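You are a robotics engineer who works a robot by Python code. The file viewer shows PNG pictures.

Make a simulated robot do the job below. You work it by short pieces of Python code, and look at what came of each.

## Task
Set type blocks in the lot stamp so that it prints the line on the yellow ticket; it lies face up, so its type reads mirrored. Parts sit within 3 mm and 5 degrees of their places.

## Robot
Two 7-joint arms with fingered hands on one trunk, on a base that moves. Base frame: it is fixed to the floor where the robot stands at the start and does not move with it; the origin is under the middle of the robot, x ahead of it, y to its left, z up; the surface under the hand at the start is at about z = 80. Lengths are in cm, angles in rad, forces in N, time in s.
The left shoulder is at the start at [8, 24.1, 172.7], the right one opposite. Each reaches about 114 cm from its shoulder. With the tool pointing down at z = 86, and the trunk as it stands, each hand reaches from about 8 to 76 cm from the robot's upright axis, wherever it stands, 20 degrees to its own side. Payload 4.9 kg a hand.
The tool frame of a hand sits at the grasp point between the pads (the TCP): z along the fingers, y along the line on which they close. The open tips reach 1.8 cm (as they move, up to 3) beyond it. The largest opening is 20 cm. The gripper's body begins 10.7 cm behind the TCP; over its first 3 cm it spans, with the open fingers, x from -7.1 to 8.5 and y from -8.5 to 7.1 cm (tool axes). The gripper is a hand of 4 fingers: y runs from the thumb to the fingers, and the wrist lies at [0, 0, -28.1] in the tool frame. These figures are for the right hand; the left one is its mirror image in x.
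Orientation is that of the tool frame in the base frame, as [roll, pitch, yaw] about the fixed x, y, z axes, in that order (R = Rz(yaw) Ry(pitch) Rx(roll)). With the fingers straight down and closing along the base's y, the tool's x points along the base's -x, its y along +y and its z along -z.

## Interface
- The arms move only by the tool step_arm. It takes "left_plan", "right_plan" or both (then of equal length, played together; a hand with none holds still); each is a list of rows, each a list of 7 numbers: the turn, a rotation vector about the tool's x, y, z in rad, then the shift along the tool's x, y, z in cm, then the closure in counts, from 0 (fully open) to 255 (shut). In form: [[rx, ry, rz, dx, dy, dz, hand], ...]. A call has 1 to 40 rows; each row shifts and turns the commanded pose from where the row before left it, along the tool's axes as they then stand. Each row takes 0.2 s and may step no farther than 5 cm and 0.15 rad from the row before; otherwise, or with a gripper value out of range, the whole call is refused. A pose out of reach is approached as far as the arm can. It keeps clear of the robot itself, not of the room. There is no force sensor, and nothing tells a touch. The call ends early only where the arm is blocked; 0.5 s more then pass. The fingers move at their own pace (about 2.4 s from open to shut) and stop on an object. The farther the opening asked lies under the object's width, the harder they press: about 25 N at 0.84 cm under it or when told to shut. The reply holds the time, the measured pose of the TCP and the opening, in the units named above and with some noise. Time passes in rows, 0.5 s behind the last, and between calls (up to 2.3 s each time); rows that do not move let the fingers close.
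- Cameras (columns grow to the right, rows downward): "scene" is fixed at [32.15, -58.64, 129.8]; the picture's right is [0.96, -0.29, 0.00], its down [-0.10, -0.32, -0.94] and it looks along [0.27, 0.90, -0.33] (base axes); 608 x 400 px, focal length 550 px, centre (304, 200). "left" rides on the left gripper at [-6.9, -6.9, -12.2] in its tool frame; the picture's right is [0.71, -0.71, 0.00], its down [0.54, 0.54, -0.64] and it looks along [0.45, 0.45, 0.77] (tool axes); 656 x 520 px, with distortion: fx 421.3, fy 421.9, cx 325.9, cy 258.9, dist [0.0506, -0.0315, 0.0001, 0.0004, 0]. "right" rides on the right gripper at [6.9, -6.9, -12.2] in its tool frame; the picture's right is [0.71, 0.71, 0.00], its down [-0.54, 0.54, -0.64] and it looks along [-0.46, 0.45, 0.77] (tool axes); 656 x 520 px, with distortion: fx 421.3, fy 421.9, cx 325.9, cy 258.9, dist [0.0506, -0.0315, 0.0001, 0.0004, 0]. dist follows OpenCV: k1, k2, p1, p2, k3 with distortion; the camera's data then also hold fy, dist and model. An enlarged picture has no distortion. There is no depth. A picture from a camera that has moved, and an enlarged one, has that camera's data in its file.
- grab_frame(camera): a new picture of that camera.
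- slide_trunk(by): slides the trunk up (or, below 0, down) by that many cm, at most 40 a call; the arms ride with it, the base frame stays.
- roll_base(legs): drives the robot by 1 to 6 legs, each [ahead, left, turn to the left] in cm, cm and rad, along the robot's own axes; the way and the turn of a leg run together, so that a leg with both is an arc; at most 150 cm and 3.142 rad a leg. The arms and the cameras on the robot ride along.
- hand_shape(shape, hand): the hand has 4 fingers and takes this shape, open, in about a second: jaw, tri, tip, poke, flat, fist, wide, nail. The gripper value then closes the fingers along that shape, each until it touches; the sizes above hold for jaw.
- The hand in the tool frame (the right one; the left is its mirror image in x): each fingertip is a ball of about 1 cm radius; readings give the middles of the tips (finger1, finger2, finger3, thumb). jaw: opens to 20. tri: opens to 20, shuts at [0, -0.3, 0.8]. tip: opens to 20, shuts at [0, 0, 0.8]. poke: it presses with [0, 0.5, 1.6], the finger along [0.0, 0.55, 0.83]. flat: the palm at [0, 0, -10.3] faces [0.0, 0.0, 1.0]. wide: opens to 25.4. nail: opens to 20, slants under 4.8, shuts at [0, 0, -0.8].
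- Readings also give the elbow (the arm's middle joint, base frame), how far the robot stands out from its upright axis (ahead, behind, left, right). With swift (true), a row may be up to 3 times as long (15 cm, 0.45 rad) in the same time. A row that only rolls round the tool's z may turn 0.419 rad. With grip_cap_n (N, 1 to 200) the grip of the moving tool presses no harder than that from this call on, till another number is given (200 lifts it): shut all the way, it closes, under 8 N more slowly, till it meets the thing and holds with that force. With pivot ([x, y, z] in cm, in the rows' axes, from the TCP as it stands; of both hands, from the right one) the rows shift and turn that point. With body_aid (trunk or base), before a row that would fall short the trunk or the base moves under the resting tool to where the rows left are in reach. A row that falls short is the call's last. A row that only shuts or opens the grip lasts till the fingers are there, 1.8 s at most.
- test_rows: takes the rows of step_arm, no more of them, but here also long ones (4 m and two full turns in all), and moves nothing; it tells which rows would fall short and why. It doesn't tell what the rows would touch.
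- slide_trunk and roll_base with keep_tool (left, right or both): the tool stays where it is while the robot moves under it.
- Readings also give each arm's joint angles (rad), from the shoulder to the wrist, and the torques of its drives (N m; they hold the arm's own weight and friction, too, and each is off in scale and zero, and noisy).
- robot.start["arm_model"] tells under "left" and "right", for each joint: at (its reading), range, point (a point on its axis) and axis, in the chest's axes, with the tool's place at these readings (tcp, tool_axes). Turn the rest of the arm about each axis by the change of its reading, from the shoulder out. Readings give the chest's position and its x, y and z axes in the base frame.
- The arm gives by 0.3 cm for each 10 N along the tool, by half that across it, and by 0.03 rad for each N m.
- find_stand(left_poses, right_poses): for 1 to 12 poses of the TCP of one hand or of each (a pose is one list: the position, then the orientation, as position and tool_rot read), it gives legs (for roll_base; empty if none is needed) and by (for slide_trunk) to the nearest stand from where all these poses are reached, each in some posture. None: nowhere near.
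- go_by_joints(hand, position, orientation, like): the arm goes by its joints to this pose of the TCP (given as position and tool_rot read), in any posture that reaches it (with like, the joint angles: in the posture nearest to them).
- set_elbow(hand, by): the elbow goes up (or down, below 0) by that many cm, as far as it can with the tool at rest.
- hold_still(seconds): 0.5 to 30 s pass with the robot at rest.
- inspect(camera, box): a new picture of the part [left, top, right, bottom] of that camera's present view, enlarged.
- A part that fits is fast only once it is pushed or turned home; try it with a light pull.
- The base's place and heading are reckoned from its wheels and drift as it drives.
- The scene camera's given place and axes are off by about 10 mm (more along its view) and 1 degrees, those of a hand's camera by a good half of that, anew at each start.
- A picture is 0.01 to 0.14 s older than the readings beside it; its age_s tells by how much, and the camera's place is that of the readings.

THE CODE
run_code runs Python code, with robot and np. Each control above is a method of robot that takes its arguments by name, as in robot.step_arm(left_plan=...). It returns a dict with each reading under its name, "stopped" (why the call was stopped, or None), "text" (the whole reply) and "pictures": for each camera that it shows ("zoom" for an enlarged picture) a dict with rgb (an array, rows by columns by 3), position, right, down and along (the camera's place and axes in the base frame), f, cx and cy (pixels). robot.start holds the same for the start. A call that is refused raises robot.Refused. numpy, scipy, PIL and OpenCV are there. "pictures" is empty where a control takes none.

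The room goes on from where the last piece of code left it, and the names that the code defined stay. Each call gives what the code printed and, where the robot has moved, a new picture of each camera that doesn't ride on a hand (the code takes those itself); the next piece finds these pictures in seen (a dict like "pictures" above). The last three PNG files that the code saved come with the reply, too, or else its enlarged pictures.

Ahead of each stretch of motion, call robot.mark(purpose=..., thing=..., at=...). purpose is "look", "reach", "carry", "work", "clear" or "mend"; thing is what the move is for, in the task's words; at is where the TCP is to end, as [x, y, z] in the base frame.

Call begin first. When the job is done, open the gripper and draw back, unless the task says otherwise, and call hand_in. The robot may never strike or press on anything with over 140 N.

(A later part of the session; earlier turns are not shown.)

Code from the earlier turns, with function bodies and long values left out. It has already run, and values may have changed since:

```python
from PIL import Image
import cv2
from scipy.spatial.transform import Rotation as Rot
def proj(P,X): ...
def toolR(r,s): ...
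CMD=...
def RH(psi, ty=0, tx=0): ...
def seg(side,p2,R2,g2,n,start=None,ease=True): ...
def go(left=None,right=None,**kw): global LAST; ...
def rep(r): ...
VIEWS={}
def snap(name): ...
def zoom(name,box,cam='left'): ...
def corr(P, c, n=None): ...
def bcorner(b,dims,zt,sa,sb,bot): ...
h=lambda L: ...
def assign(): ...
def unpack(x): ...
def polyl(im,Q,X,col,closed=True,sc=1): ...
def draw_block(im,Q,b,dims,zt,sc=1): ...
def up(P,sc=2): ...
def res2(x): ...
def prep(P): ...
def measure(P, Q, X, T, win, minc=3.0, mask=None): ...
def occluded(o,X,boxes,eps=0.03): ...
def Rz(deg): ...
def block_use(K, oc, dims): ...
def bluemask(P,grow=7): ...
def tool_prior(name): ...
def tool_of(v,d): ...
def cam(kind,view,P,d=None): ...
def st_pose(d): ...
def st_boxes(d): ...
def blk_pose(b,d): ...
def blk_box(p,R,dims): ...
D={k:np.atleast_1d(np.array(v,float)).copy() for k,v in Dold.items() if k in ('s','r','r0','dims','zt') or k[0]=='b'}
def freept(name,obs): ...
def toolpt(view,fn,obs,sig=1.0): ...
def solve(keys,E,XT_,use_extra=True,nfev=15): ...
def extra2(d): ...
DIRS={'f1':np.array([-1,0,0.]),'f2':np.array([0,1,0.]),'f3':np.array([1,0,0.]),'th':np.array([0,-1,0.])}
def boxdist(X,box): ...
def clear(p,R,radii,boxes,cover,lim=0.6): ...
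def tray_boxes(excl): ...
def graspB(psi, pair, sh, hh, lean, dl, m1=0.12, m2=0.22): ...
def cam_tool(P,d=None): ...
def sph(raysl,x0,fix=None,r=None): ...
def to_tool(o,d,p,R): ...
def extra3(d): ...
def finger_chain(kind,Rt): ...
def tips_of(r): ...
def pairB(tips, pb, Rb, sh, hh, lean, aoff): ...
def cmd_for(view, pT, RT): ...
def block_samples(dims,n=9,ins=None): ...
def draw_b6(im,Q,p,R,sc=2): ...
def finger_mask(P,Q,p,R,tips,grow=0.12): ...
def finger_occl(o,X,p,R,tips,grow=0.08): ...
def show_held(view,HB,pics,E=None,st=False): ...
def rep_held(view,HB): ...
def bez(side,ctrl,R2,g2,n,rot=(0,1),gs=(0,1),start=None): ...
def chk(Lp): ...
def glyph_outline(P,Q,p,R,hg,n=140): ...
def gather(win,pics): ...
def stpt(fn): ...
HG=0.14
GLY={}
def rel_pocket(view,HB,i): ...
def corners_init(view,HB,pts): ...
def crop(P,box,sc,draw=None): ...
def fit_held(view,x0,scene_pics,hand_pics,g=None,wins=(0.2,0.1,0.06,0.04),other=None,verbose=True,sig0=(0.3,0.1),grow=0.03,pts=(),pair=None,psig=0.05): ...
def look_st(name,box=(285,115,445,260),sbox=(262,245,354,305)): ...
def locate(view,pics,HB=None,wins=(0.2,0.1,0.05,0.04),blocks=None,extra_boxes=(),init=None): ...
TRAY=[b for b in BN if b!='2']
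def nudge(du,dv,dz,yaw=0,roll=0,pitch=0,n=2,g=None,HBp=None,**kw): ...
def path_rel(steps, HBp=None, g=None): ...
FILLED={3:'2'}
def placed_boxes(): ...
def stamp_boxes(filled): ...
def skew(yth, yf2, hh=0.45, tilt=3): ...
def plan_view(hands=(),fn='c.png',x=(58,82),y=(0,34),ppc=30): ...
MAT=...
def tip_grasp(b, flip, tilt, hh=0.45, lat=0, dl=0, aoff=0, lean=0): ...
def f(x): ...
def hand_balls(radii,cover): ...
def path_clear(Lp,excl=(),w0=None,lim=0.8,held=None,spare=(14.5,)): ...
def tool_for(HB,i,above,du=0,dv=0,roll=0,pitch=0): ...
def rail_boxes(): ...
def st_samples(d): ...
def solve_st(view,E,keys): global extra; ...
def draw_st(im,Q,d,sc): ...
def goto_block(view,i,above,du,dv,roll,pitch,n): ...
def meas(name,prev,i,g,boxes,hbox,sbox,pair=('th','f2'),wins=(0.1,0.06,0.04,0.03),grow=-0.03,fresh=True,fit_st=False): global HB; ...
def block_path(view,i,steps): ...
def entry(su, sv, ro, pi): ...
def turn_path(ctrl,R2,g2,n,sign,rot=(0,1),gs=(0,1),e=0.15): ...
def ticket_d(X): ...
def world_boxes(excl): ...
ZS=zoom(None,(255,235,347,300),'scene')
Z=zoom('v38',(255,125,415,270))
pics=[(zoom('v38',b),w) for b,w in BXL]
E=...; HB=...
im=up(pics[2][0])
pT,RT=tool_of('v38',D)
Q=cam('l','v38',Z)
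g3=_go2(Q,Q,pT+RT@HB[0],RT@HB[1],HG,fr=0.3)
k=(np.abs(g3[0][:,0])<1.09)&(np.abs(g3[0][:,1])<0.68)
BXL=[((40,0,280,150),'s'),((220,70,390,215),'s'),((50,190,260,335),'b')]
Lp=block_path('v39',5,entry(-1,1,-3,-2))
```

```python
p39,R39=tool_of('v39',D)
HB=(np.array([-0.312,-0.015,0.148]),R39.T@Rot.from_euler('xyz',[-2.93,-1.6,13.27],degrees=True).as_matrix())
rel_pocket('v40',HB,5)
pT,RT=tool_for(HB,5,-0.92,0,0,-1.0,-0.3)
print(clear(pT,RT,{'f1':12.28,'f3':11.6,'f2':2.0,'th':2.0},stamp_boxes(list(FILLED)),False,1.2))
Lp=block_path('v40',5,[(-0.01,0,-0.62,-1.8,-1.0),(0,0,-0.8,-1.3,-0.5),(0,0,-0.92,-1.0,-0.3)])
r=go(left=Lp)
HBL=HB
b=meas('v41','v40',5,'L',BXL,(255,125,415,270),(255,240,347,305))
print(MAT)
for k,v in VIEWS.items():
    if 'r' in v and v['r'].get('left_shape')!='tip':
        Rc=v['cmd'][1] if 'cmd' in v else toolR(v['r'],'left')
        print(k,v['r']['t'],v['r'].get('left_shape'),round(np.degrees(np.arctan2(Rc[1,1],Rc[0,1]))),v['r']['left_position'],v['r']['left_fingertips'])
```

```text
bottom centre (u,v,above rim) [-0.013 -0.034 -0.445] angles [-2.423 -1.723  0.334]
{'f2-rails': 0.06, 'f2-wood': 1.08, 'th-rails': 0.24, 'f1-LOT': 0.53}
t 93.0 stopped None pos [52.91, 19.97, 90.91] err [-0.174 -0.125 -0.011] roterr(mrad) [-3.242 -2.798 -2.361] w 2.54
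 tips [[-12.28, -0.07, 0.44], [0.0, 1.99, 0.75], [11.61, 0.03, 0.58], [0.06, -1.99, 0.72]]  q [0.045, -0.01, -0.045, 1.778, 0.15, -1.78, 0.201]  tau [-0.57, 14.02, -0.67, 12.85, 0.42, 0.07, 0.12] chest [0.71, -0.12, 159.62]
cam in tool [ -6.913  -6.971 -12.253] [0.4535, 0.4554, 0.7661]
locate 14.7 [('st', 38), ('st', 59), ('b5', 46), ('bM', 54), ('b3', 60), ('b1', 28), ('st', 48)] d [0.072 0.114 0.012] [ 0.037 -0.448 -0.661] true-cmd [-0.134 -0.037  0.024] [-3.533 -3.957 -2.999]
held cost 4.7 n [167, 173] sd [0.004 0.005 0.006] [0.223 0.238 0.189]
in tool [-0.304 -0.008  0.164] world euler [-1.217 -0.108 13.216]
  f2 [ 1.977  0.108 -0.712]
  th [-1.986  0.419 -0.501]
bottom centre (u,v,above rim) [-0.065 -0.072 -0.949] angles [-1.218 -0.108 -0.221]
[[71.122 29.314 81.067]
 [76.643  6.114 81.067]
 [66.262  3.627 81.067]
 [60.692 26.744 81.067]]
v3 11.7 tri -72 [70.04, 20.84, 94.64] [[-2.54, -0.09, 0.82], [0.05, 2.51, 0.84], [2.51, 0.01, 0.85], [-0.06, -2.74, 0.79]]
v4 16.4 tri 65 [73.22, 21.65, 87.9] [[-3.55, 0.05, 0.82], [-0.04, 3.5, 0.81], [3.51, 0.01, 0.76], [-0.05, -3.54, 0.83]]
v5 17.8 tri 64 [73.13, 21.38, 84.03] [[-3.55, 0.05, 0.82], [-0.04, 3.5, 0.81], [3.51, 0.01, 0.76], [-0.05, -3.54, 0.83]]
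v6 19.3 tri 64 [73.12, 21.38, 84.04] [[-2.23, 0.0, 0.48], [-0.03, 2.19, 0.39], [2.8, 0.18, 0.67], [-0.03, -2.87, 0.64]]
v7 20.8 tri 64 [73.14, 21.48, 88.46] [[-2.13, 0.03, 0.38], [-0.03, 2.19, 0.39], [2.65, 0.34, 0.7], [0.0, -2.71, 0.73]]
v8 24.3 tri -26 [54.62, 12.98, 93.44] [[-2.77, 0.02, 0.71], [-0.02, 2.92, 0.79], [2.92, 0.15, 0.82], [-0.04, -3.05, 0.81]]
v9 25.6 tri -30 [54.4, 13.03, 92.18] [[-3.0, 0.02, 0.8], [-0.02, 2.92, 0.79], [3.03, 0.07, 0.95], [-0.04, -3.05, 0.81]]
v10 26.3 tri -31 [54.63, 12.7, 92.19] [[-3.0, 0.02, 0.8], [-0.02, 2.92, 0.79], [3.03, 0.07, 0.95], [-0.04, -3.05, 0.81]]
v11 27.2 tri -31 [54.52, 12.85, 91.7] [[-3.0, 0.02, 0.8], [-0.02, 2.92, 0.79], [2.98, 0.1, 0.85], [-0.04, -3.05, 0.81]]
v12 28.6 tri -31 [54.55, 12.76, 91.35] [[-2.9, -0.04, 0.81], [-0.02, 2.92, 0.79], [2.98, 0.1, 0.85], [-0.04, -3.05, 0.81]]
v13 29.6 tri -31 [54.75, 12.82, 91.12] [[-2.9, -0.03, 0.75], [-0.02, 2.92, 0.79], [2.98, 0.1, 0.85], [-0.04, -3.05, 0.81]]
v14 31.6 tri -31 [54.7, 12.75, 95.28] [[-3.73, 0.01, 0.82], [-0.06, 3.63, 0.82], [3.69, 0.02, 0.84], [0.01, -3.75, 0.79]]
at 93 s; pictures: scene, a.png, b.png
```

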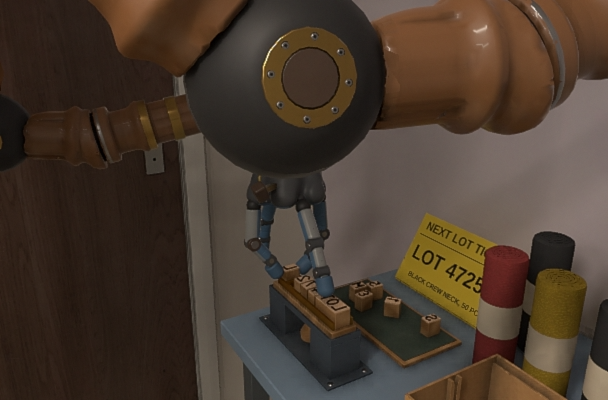

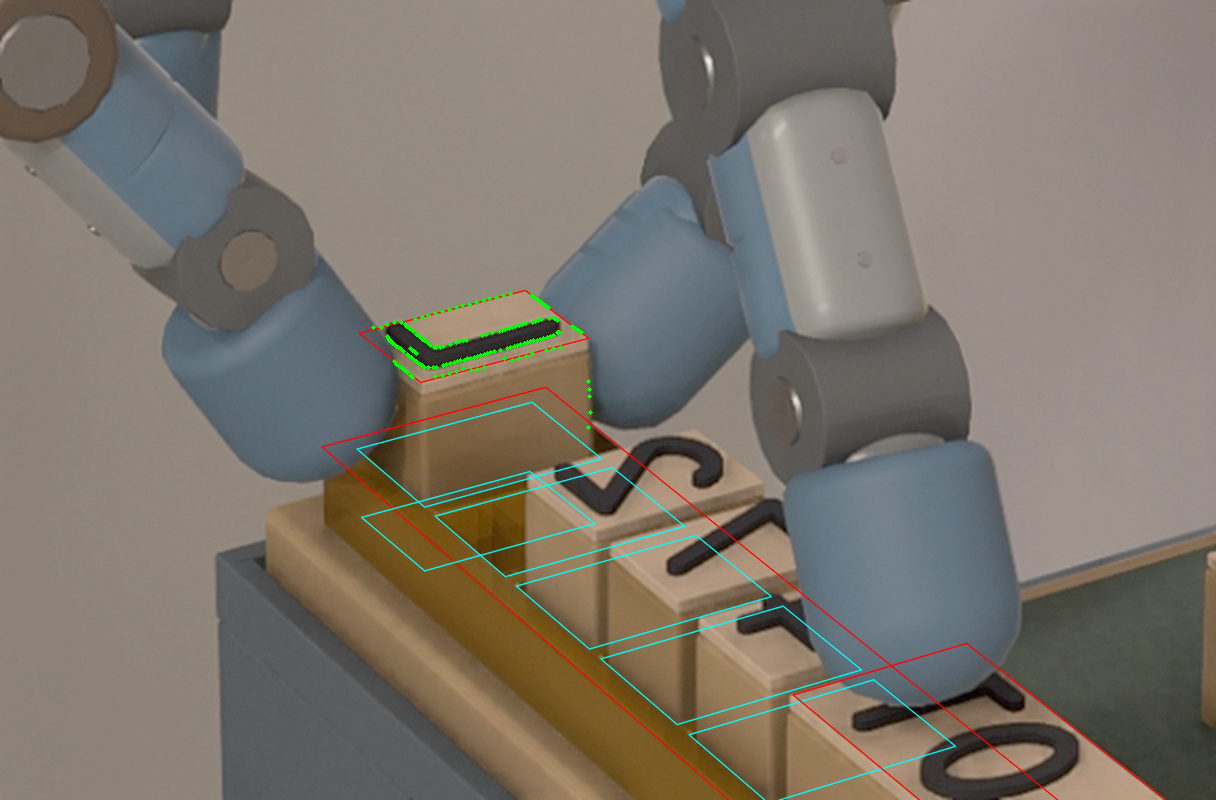

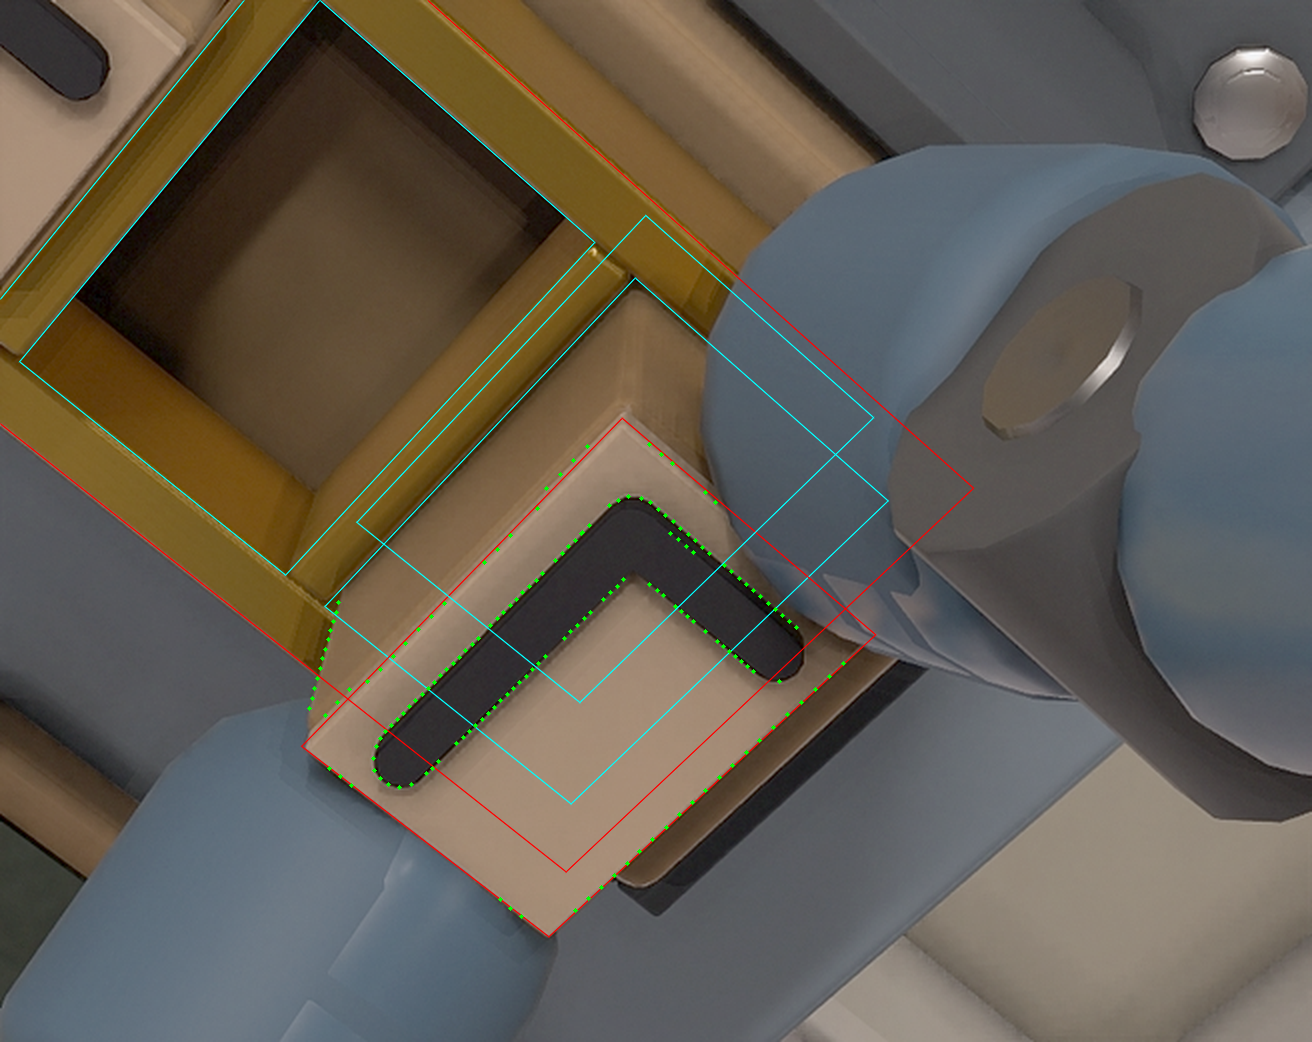

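```python
FILLED[5]='L'
B=world_boxes([])
def sq_pose(pb,Rb,cu,cv,hh,lu=0,lv=0):
    # hand at 45 degrees to the block; (cu,cv) is the middle of the four tips in the block's frame
    up_=np.degrees(np.arctan2(Rb[1,0],Rb[0,0])); R=Rot.from_rotvec(Rb[:,1]*np.radians(lu)+Rb[:,0]*np.radians(lv)).as_matrix()@RH(up_+45)
    return pb+Rb@np.array([cu,cv,-hh])-R@np.array([0,0,0.8]),R
pb,Rb=blk_pose('5',D)
al=lambda r_:{'f1':r_,'f2':r_,'f3':r_,'th':r_}
for aoff in (0.1,0.3,0.5):
  for hh in (0.55,0.8):
    pg,Rg=sq_pose(pb,Rb,aoff+1.895,0,hh)
    print(aoff,hh,clear(pg,Rg,al(3.3),B,False,1.0),'| cover',{k:v for k,v in clear(pg,Rg,al(3.3),B,True,0.5).items() if k[-1] in 'M31'})
print({k:(Rb.T@(pg+Rg@(DIRS[k]*3.3+np.array([0,0,0.8]))-pb)).round(2).tolist() for k in DIRS})
for sh in (3.5,4.0,4.5):
    pb2=pb+Rb@np.array([0.2,sh,0]); B2=world_boxes(['5']); B2['5']=blk_box(pb2,Rb,D['dims'])
    pg2,Rg2=sq_pose(pb2,Rb,0,2.295,0.5)
    ev=(MAT[0]-MAT[1])/np.linalg.norm(MAT[0]-MAT[1]); eu=(MAT[0]-MAT[3])/np.linalg.norm(MAT[0]-MAT[3])
    print(sh,pb2,'to mat edges',(MAT[0]-pb2)@eu,(MAT[0]-pb2)@ev,clear(pg2,Rg2,al(3.7),B2,False,1.2))
ps,Rs=st_pose(D); pb4=ps+Rs@np.array([0,D['sd'][0],1.64])
pg4,Rg4=sq_pose(pb4,Rs,-0.0,2.15,0.5)
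print('seat',clear(pg4,Rg4,al(3.0),stamp_boxes(list(FILLED)),False,1.0)); print('open',clear(pg4,Rg4,al(3.5),stamp_boxes(list(FILLED)),False,1.0))
```

```text
0.1 0.55 {'f3-5': 0.43, 'f3-M': 0.27, 'th-5': 0.43, 'th-3': 0.49, 'th-1': 0.97} | cover {'f3-M': -0.01, 'th-3': -0.0}
0.1 0.8 {'f1-floor': 0.8, 'f2-floor': 0.8, 'f3-5': 0.43, 'f3-M': 0.27, 'f3-floor': 0.8, 'th-5': 0.43, 'th-3': 0.38, 'th-1': 0.89, 'th-floor': 0.8} | cover {'f3-M': -0.01, 'th-3': -0.08, 'th-1': 0.47}
0.3 0.55 {'f3-5': 0.43, 'f3-M': 0.4, 'th-5': 0.43, 'th-3': 0.67, 'th-1': 0.95} | cover {'f3-M': 0.13, 'th-3': 0.18, 'th-1': 0.49}
0.3 0.8 {'f1-floor': 0.8, 'f2-floor': 0.8, 'f3-5': 0.43, 'f3-M': 0.4, 'f3-floor': 0.8, 'th-5': 0.43, 'th-3': 0.57, 'th-1': 0.87, 'th-floor': 0.8} | cover {'f3-M': 0.13, 'th-3': 0.12, 'th-1': 0.43}
0.5 0.55 {'f3-5': 0.43, 'f3-M': 0.54, 'th-5': 0.43, 'th-3': 0.85, 'th-1': 0.95} | cover {'f3-M': 0.27, 'th-3': 0.37, 'th-1': 0.47}
0.5 0.8 {'f1-floor': 0.8, 'f2-floor': 0.8, 'f3-5': 0.43, 'f3-M': 0.54, 'f3-floor': 0.8, 'th-5': 0.43, 'th-3': 0.76, 'th-1': 0.87, 'th-floor': 0.8} | cover {'f3-M': 0.27, 'th-3': 0.31, 'th-1': 0.42}
{'f1': [4.73, -2.33, -0.8], 'f2': [4.73, 2.33, -0.8], 'f3': [0.06, 2.33, -0.8], 'th': [0.06, -2.33, -0.8]}
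3.5 [69.077 25.801 83.797] to mat edges 2.8258202981076774 2.9441254287617107 {'f1-floor': 1.1, 'f1-5': 0.32, 'f2-floor': 1.1, 'f3-floor': 1.1, 'th-M': 0.1, 'th-floor': 1.1, 'th-5': 0.32}
4.0 [68.996 26.294 83.797] to mat edges 2.786162963386712 2.4454002851165635 {'f1-floor': 1.1, 'f1-5': 0.32, 'th-M': 0.58, 'th-floor': 1.1, 'th-5': 0.32}
4.5 [68.916 26.787 83.797] to mat edges 2.746505628665748 1.9466751414714198 {'f1-floor': 1.1, 'f1-5': 0.32, 'th-M': 1.05, 'th-floor': 1.1, 'th-5': 0.32}
seat {'f1-rails': 0.2, 'f1-p3': 0.51, 'f1-p5': 0.5, 'f2-rails': 0.44, 'f2-p5': 0.44, 'f3-rails': 0.44, 'f3-p5': 0.44, 'th-rails': 0.2, 'th-p3': 0.51, 'th-p5': 0.5}
open {'f1-rails': 0.35, 'f1-p3': 0.52, 'f1-p5': 0.99, 'f2-rails': 0.78, 'f2-p5': 0.94, 'f3-rails': 0.78, 'f3-p5': 0.94, 'th-rails': 0.35, 'th-p3': 0.52, 'th-p5': 0.99}
at 93 s; pictures: none, as the robot has not moved
```

```python
p,R,g=CMD['left']
top=p+np.array([0.1,0.1,4.6])
L1=[(p,R,213.),(p,R,213.)]+seg('left',top,R,213.,4,start=(p,R,213.))
robot.mark(purpose='clear',thing='type block L',at=[float(x) for x in top])
r=go(left=L1)
snap('v42'); D['v42']=np.zeros(6)
ZS=zoom(None,(255,240,347,305),'scene')
Z=zoom('v42',(255,100,415,245)); pics=[(zoom('v42',b),w) for b,w in [((40,0,280,150),'s'),((220,70,390,215),'s'),((70,170,270,315),'b')]]
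locate('v42',pics+[(Z,'s')],None,init='v41',extra_boxes=placed_boxes())
pT,RT=tool_of('v42',D); ps,Rs=st_pose(D)
H5=(RT.T@(ps+Rs@np.array([0,2*D['sd'][0],1.65])-pT),RT.T@Rs)
H5,E=fit_held('v42',H5,[ZS],[Z],'L',wins=(0.12,0.06,0.04,0.03),grow=0.0,other=rail_boxes()+placed_boxes()[:-1]); rel_pocket('v42',H5,5)
show_held('v42',H5,[('s',ZS),('l',Z)],E,st=True)
```

```text
t 95.2 stopped None pos [52.9, 20.15, 95.58] err [-0.284 -0.045  0.059] roterr(mrad) [-2.204 -8.648 -1.523] w 3.29
 tips [[-14.27, 0.0, -1.08], [0.03, 2.61, 0.81], [14.57, 0.03, -1.26], [-0.03, -2.62, 0.81]]  q [0.047, 0.005, -0.044, 1.876, 0.155, -1.892, 0.216]  tau [0.07, 14.17, -1.08, 12.96, 0.47, -0.09, 0.2] chest [0.72, -0.12, 159.62]
cam in tool [ -6.847  -6.733 -12.28 ] [0.4577, 0.4516, 0.7659]
locate 12.9 [('st', 34), ('st', 61), ('b5', 46), ('bM', 55), ('b3', 48), ('b1', 49), ('st', 51)] d [ 0.072 -0.009 -0.012] [-1.121 -0.062 -1.808] true-cmd [-0.167  0.001  0.071] [-1.722 -6.854 -3.113]
held cost 6.8 n [171, 175] sd [0.004 0.004 0.006] [0.25  0.297 0.247]
bottom centre (u,v,above rim) [-0.063 -0.029 -1.091] angles [-0.193  0.387 -0.698]
at 95 s; pictures: scene, a.png, b.png
```

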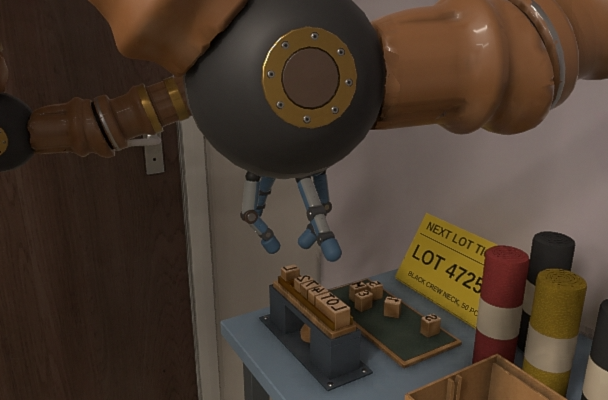

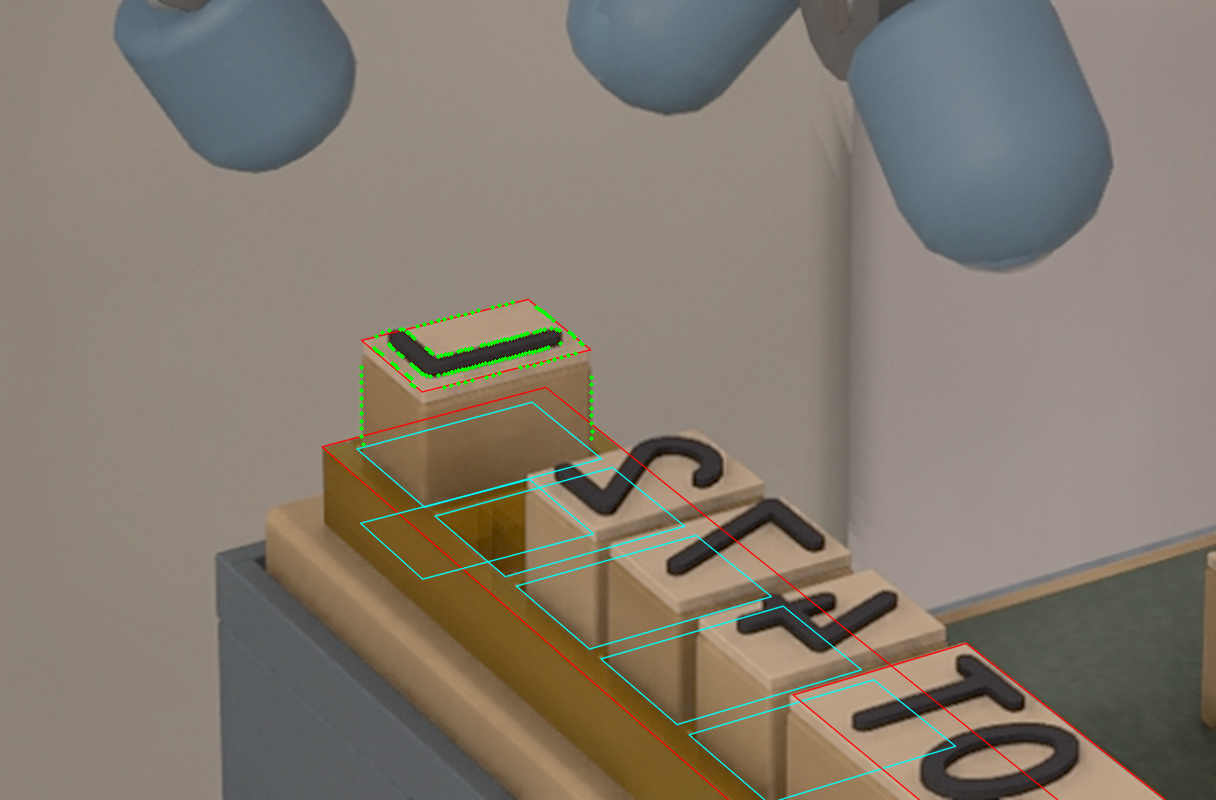

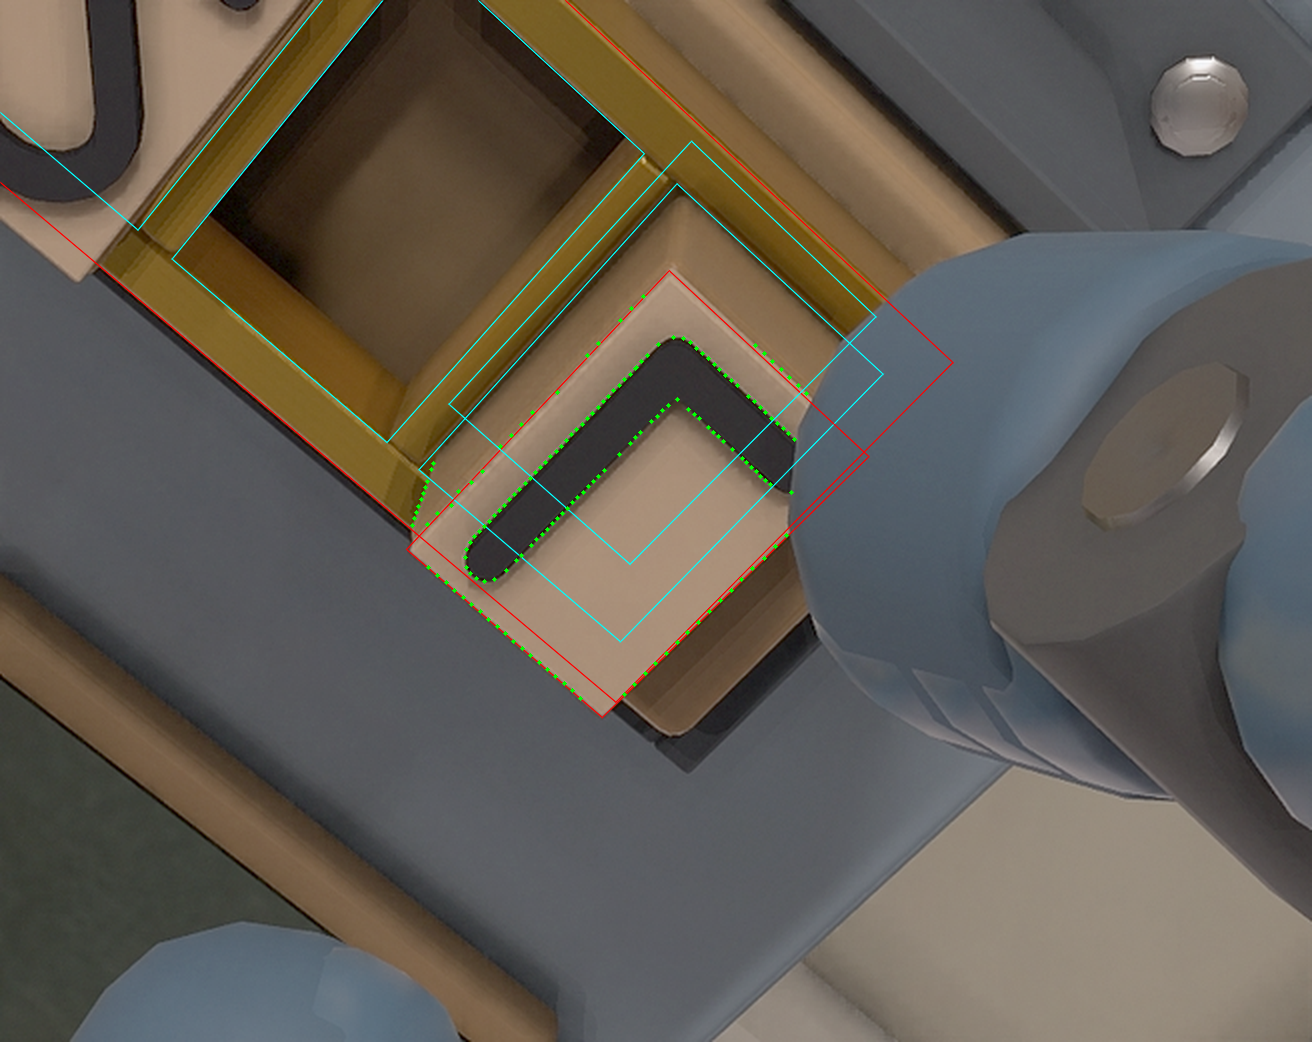

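```python
pb,Rb=blk_pose('5',D)
pg,Rg=sq_pose(pb,Rb,0.35+1.895,0,0.65)
robot.mark(purpose='reach',thing='type block 5',at=[float(x) for x in pg])
hov=pg+np.array([0,0,2.7])-np.array([-0.15,0.03,0.0])
p,R,g=CMD['left']
Lp=bez('left',[p+np.array([8,1,1.5]),hov+np.array([-2,0,8.5]),hov],Rg,195.,14,rot=(0.05,0.85),gs=(0,0.07),start=(p,R,0.))
B=world_boxes([]); worst={}; w=20.
for j,(q,Rq,gq) in enumerate(Lp):
    if j>=2: w=max(4.7,w-1.4)
    for k,v in clear(q,Rq,al(w/2+1),B,False,2.0).items():
        if v<worst.get(k,(9,))[0]: worst[k]=(v,j)
print(worst)
assert min(v[0] for v in worst.values())>0.9
r=robot.hand_shape(shape='tri',hand='left'); LAST=r; CMD['left'][2]=0.; rep(r)
chk(Lp)
r=go(left=Lp)
snap('v43'); D['v43']=np.zeros(6)
Image.fromarray(up(VIEWS['v43']['P'])).save('b.png')
ZS=zoom(None,(335,255,420,320),'scene'); Image.fromarray(up(ZS)).save('a.png')
```

```text
{'f3-5': (1.38, 13), 'f3-M': (1.56, 13), 'th-5': (1.44, 13), 'th-3': (1.93, 13)}
t 96.1 stopped None pos [52.89, 20.15, 95.56] err [-0.294 -0.045  0.039] roterr(mrad) [-2.086 -3.597 -3.223] w 18.86
 tips [[-11.24, 0.03, 0.67], [0.0, 10.72, 0.93], [11.09, 0.03, 0.82], [0.01, -10.85, 0.91]]  q [0.047, 0.005, -0.044, 1.874, 0.155, -1.892, 0.216]  tau [-0.08, 14.38, -1.05, 13.12, 0.33, -0.12, 0.22] chest [0.72, -0.12, 159.62]
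rows 14 max turn 0.086 max step 2.25
t 99.4 stopped None pos [71.52, 22.29, 86.72] err [-0.29  -0.357  0.073] roterr(mrad) [-1.877  0.121 -3.409] w 4.72
 tips [[-3.28, -0.03, 0.74], [0.02, 3.37, 0.82], [3.26, 0.03, 0.81], [0.07, -3.24, 0.87]]  q [0.003, 0.415, -0.045, 1.127, 0.021, -1.536, 0.981]  tau [-0.79, 26.62, -0.18, 13.17, 0.18, 0.19, 0.02] chest [0.84, 0.0, 159.6]
cam in tool [ -6.822  -6.732 -12.182] [0.453, 0.4557, 0.7662]
at 99 s; pictures: scene, b.png, a.png
```

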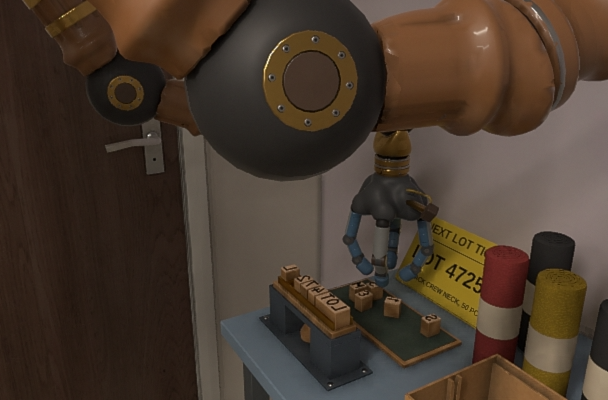

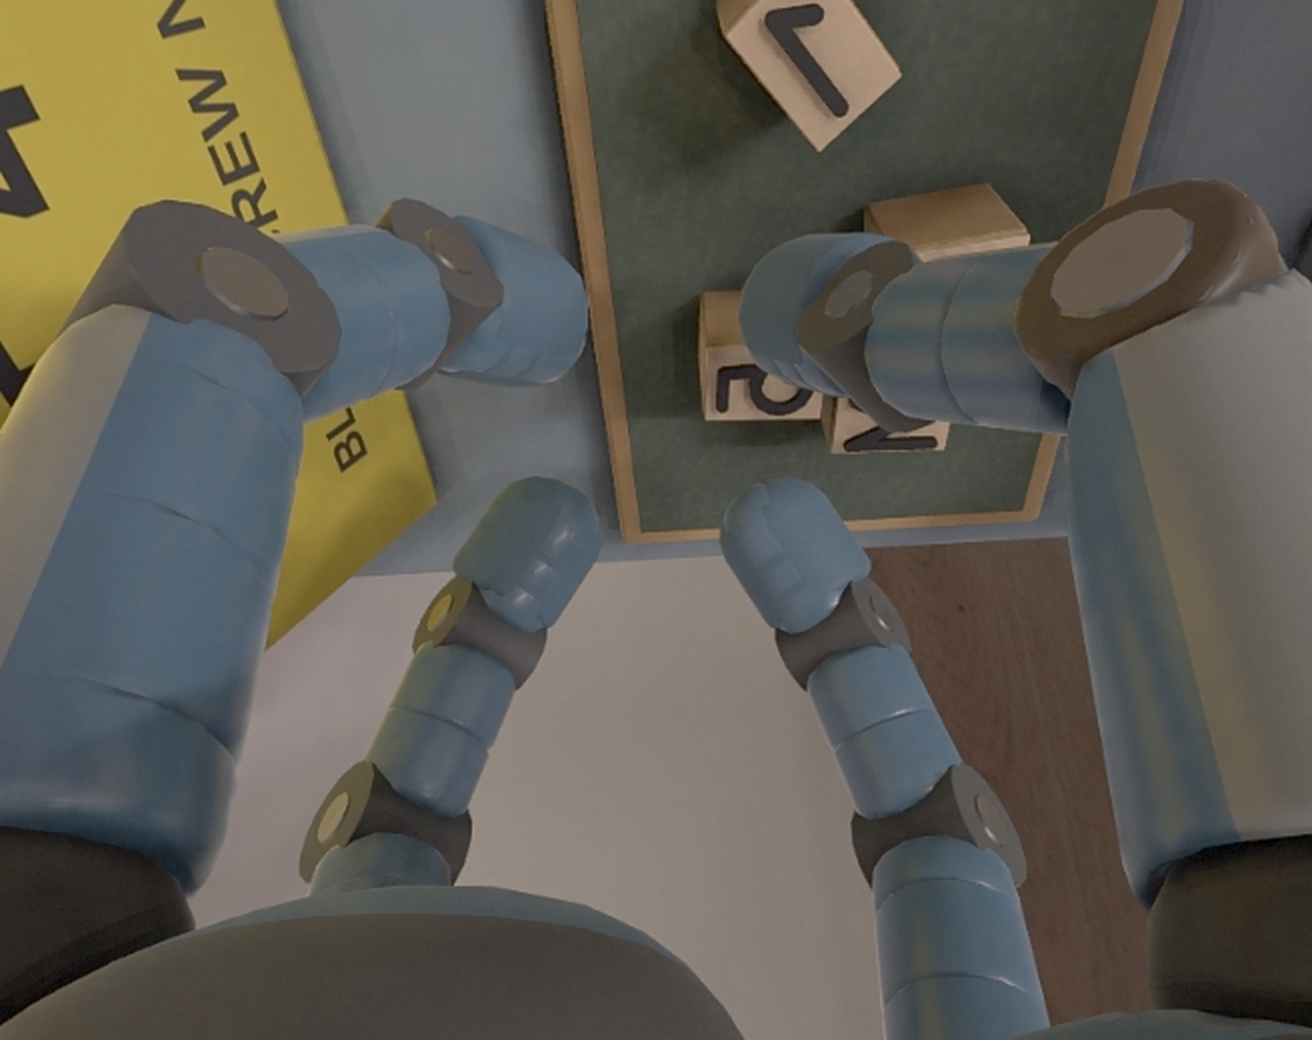

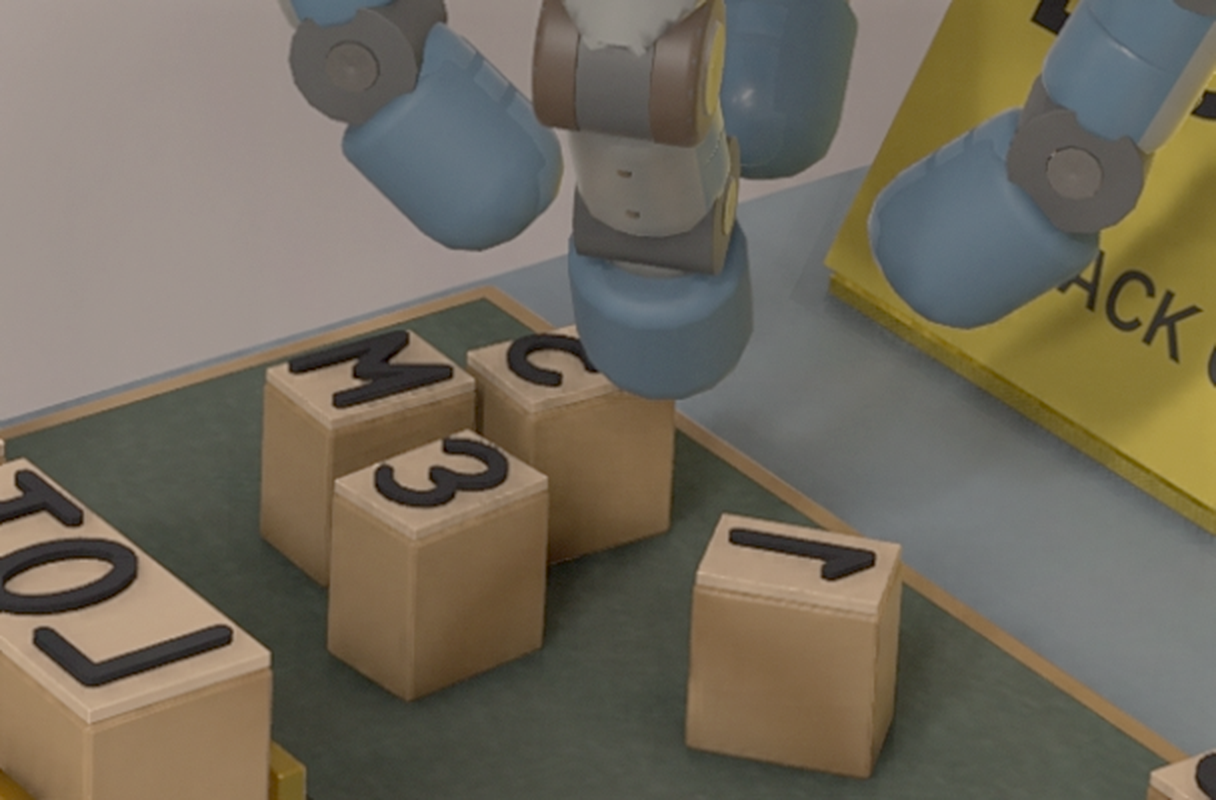

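```python
Z1=zoom('v43',(335,120,490,240)); Z2=zoom('v43',(345,0,530,140))
locate('v43',[(Z1,'b'),(Z2,'b')],None,wins=(0.3,0.15,0.08,0.05,0.04))
pT,RT=tool_of('v43',D)
im=up(Z1); Q=cam('l','v43',Z1)
for b in TRAY: draw_b6(im,Q,*blk_pose(b,D))
Image.fromarray(im).save('b.png')
im=up(ZS); Q=cam('s',None,ZS)
for b in TRAY: draw_b6(im,Q,*blk_pose(b,D))
for k,t in tips_of(LAST).items():
    X=pT+RT@t; q=proj(Q,X)[0]; cv2.circle(im,(int(q[0]*2),int(q[1]*2)),int(2*Q['f']/np.linalg.norm(X-Q['position'])),(0,255,0),1)
Image.fromarray(im).save('a.png')
print({k:(Rb.T@(pT+RT@t-pb)).round(2).tolist() for k,t in tips_of(LAST).items()})
pg,Rg=sq_pose(pb,Rb,0.35+1.895,0,0.65); pc,Rc=cmd_for('v43',pg,Rg); print(pc,CMD['left'][0])
print(clear(pg,Rg,{'f1':3.28,'f2':3.37,'f3':3.26,'th':3.24},world_boxes([]),False,1.0))
```

```text
locate 10.9 [('b5', 34), ('bM', 10), ('b3', 13), ('b1', 27)] d [0.112 0.055 0.027] [-0.384  0.117 -0.507] true-cmd [-0.144 -0.222  0.081] [-2.042 -0.904 -4.03 ]
{'f1': [4.5, -2.6, 2.2], 'f2': [4.59, 2.14, 2.11], 'f3': [-0.06, 2.08, 2.12], 'th': [-0.14, -2.48, 2.06]}
[71.804 22.899 83.866] [71.81  22.647 86.647]
{'f1-floor': 0.95, 'f2-floor': 0.95, 'f3-5': 0.41, 'f3-M': 0.43, 'f3-floor': 0.95, 'th-5': 0.39, 'th-3': 0.7, 'th-1': 0.95, 'th-floor': 0.95}
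at 99 s; pictures: b.png, a.png
```

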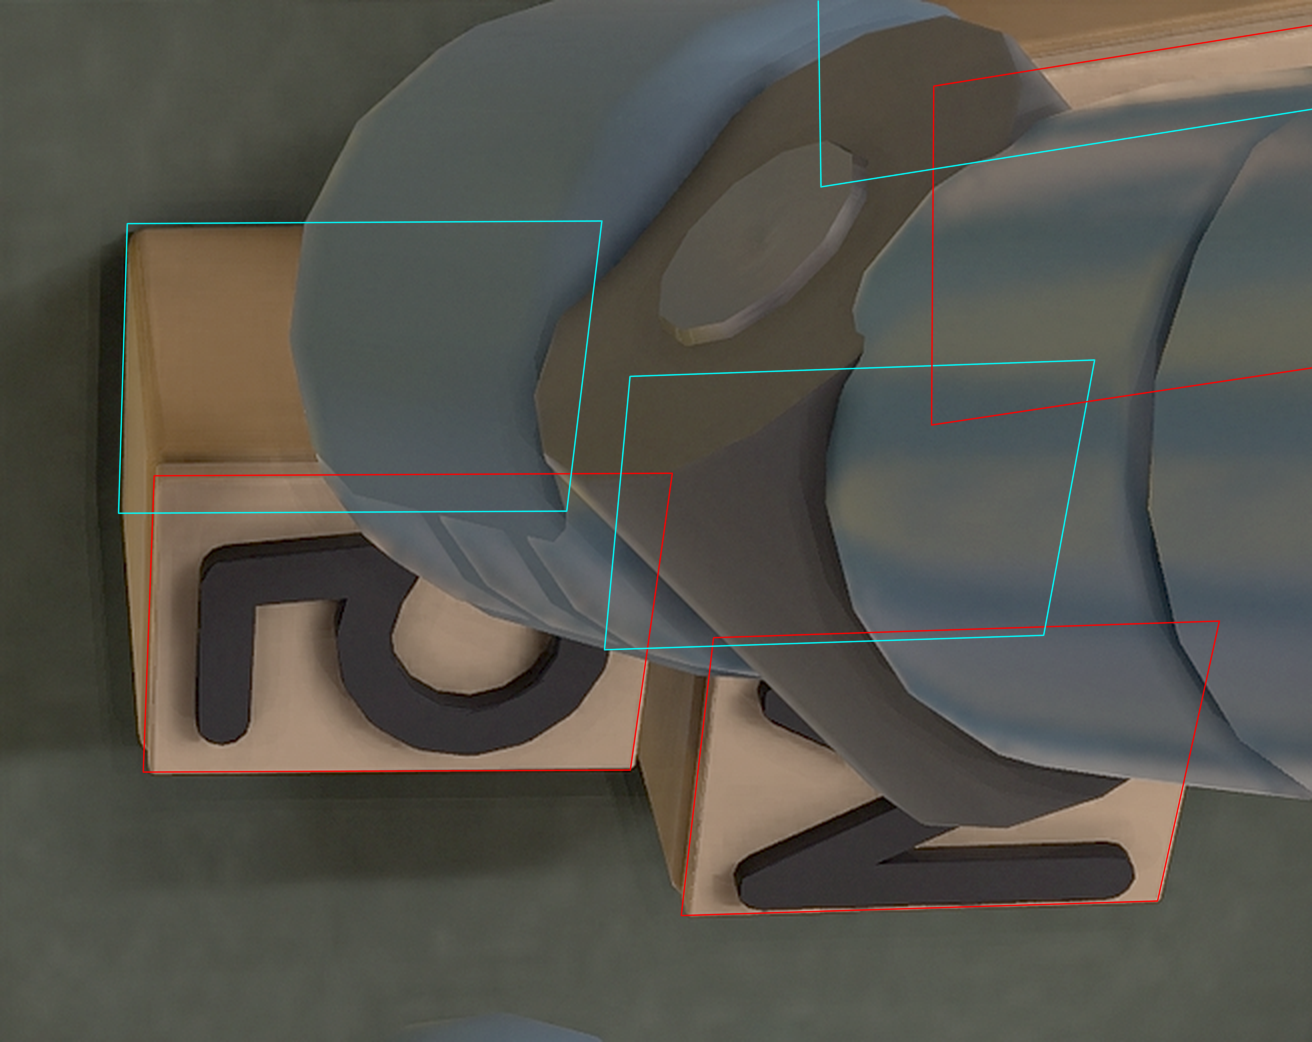

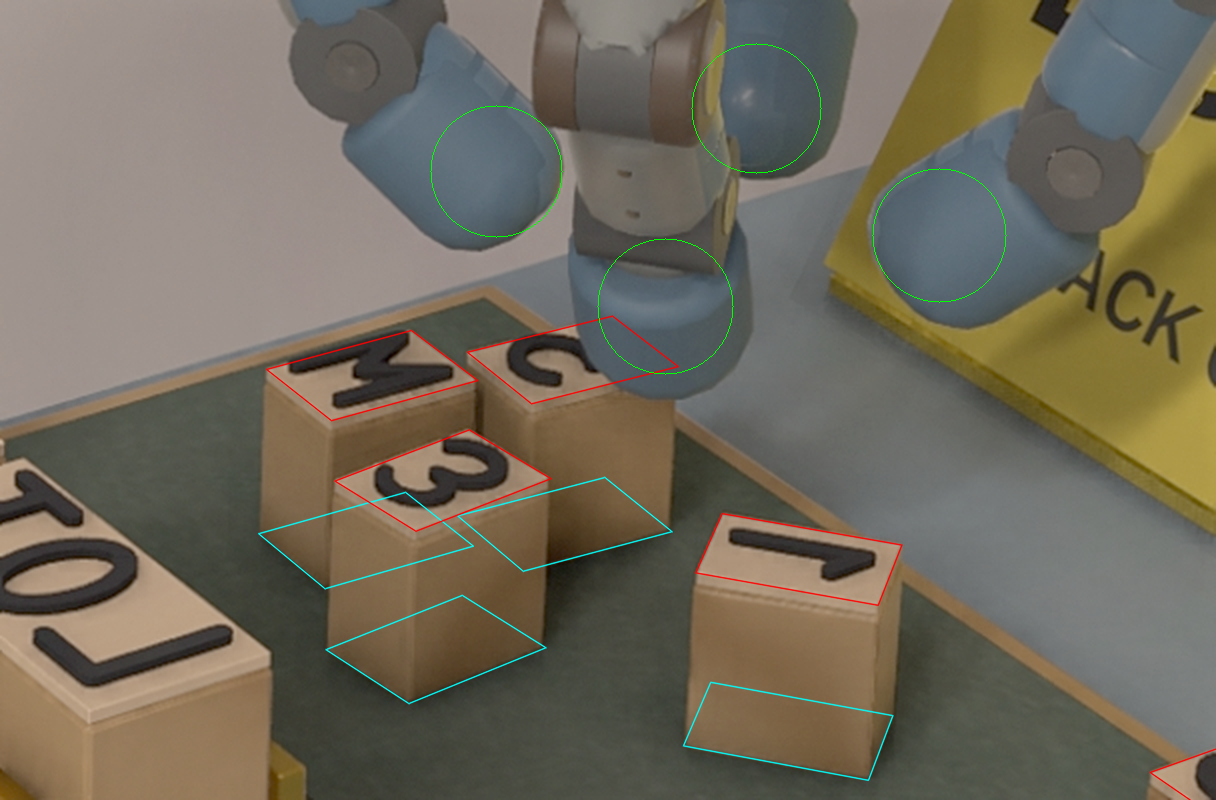

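```python
p,R,g=CMD['left']; pc=pc+np.array([0,-0.05,0])
Lp=bez('left',[np.array([pc[0],pc[1],p[2]-0.6]),pc],Rc,195.,5)
r=go(left=Lp)
snap('v44'); D['v44']=np.zeros(6)
Z1=zoom('v44',(335,140,490,270)); Z2=zoom('v44',(355,0,560,160)); ZS=zoom(None,(335,260,420,325),'scene')
locate('v44',[(Z1,'b'),(Z2,'b')],None,wins=(0.3,0.15,0.08,0.05,0.04))
pT,RT=tool_of('v44',D)
im=up(Z1); Q=cam('l','v44',Z1)
for b in TRAY: draw_b6(im,Q,*blk_pose(b,D))
Image.fromarray(im).save('b.png')
im=up(ZS); Q=cam('s',None,ZS)
for b in TRAY: draw_b6(im,Q,*blk_pose(b,D))
Image.fromarray(im).save('a.png')
print({k:(Rb.T@(pT+RT@t-pb)).round(2).tolist() for k,t in tips_of(LAST).items()})
```

```text
t 100.8 stopped None pos [71.73, 22.77, 83.88] err [-0.074 -0.079  0.014] roterr(mrad) [-5.892 -1.848  0.559] w 4.63
 tips [[-3.28, -0.03, 0.74], [0.02, 3.37, 0.82], [3.26, 0.03, 0.81], [0.07, -3.24, 0.87]]  q [0.003, 0.435, -0.042, 1.03, 0.019, -1.459, 0.983]  tau [-0.66, 26.1, -0.13, 12.93, 0.02, -0.07, 0.15] chest [0.85, 0.0, 159.6]
cam in tool [ -6.928  -6.799 -12.192] [0.4536, 0.456, 0.7658]
locate 11.2 [('b5', 33), ('bM', 16), ('b1', 31)] d [ 0.051 -0.01   0.005] [-0.1    0.102 -1.414] true-cmd [ 0.032 -0.062  0.009] [-5.454 -2.321 -1.402]
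{'f1': [4.74, -2.26, -0.65], 'f2': [4.8, 2.48, -0.75], 'f3': [0.15, 2.4, -0.74], 'th': [0.1, -2.17, -0.79]}
at 101 s; pictures: scene, b.png, a.png
```

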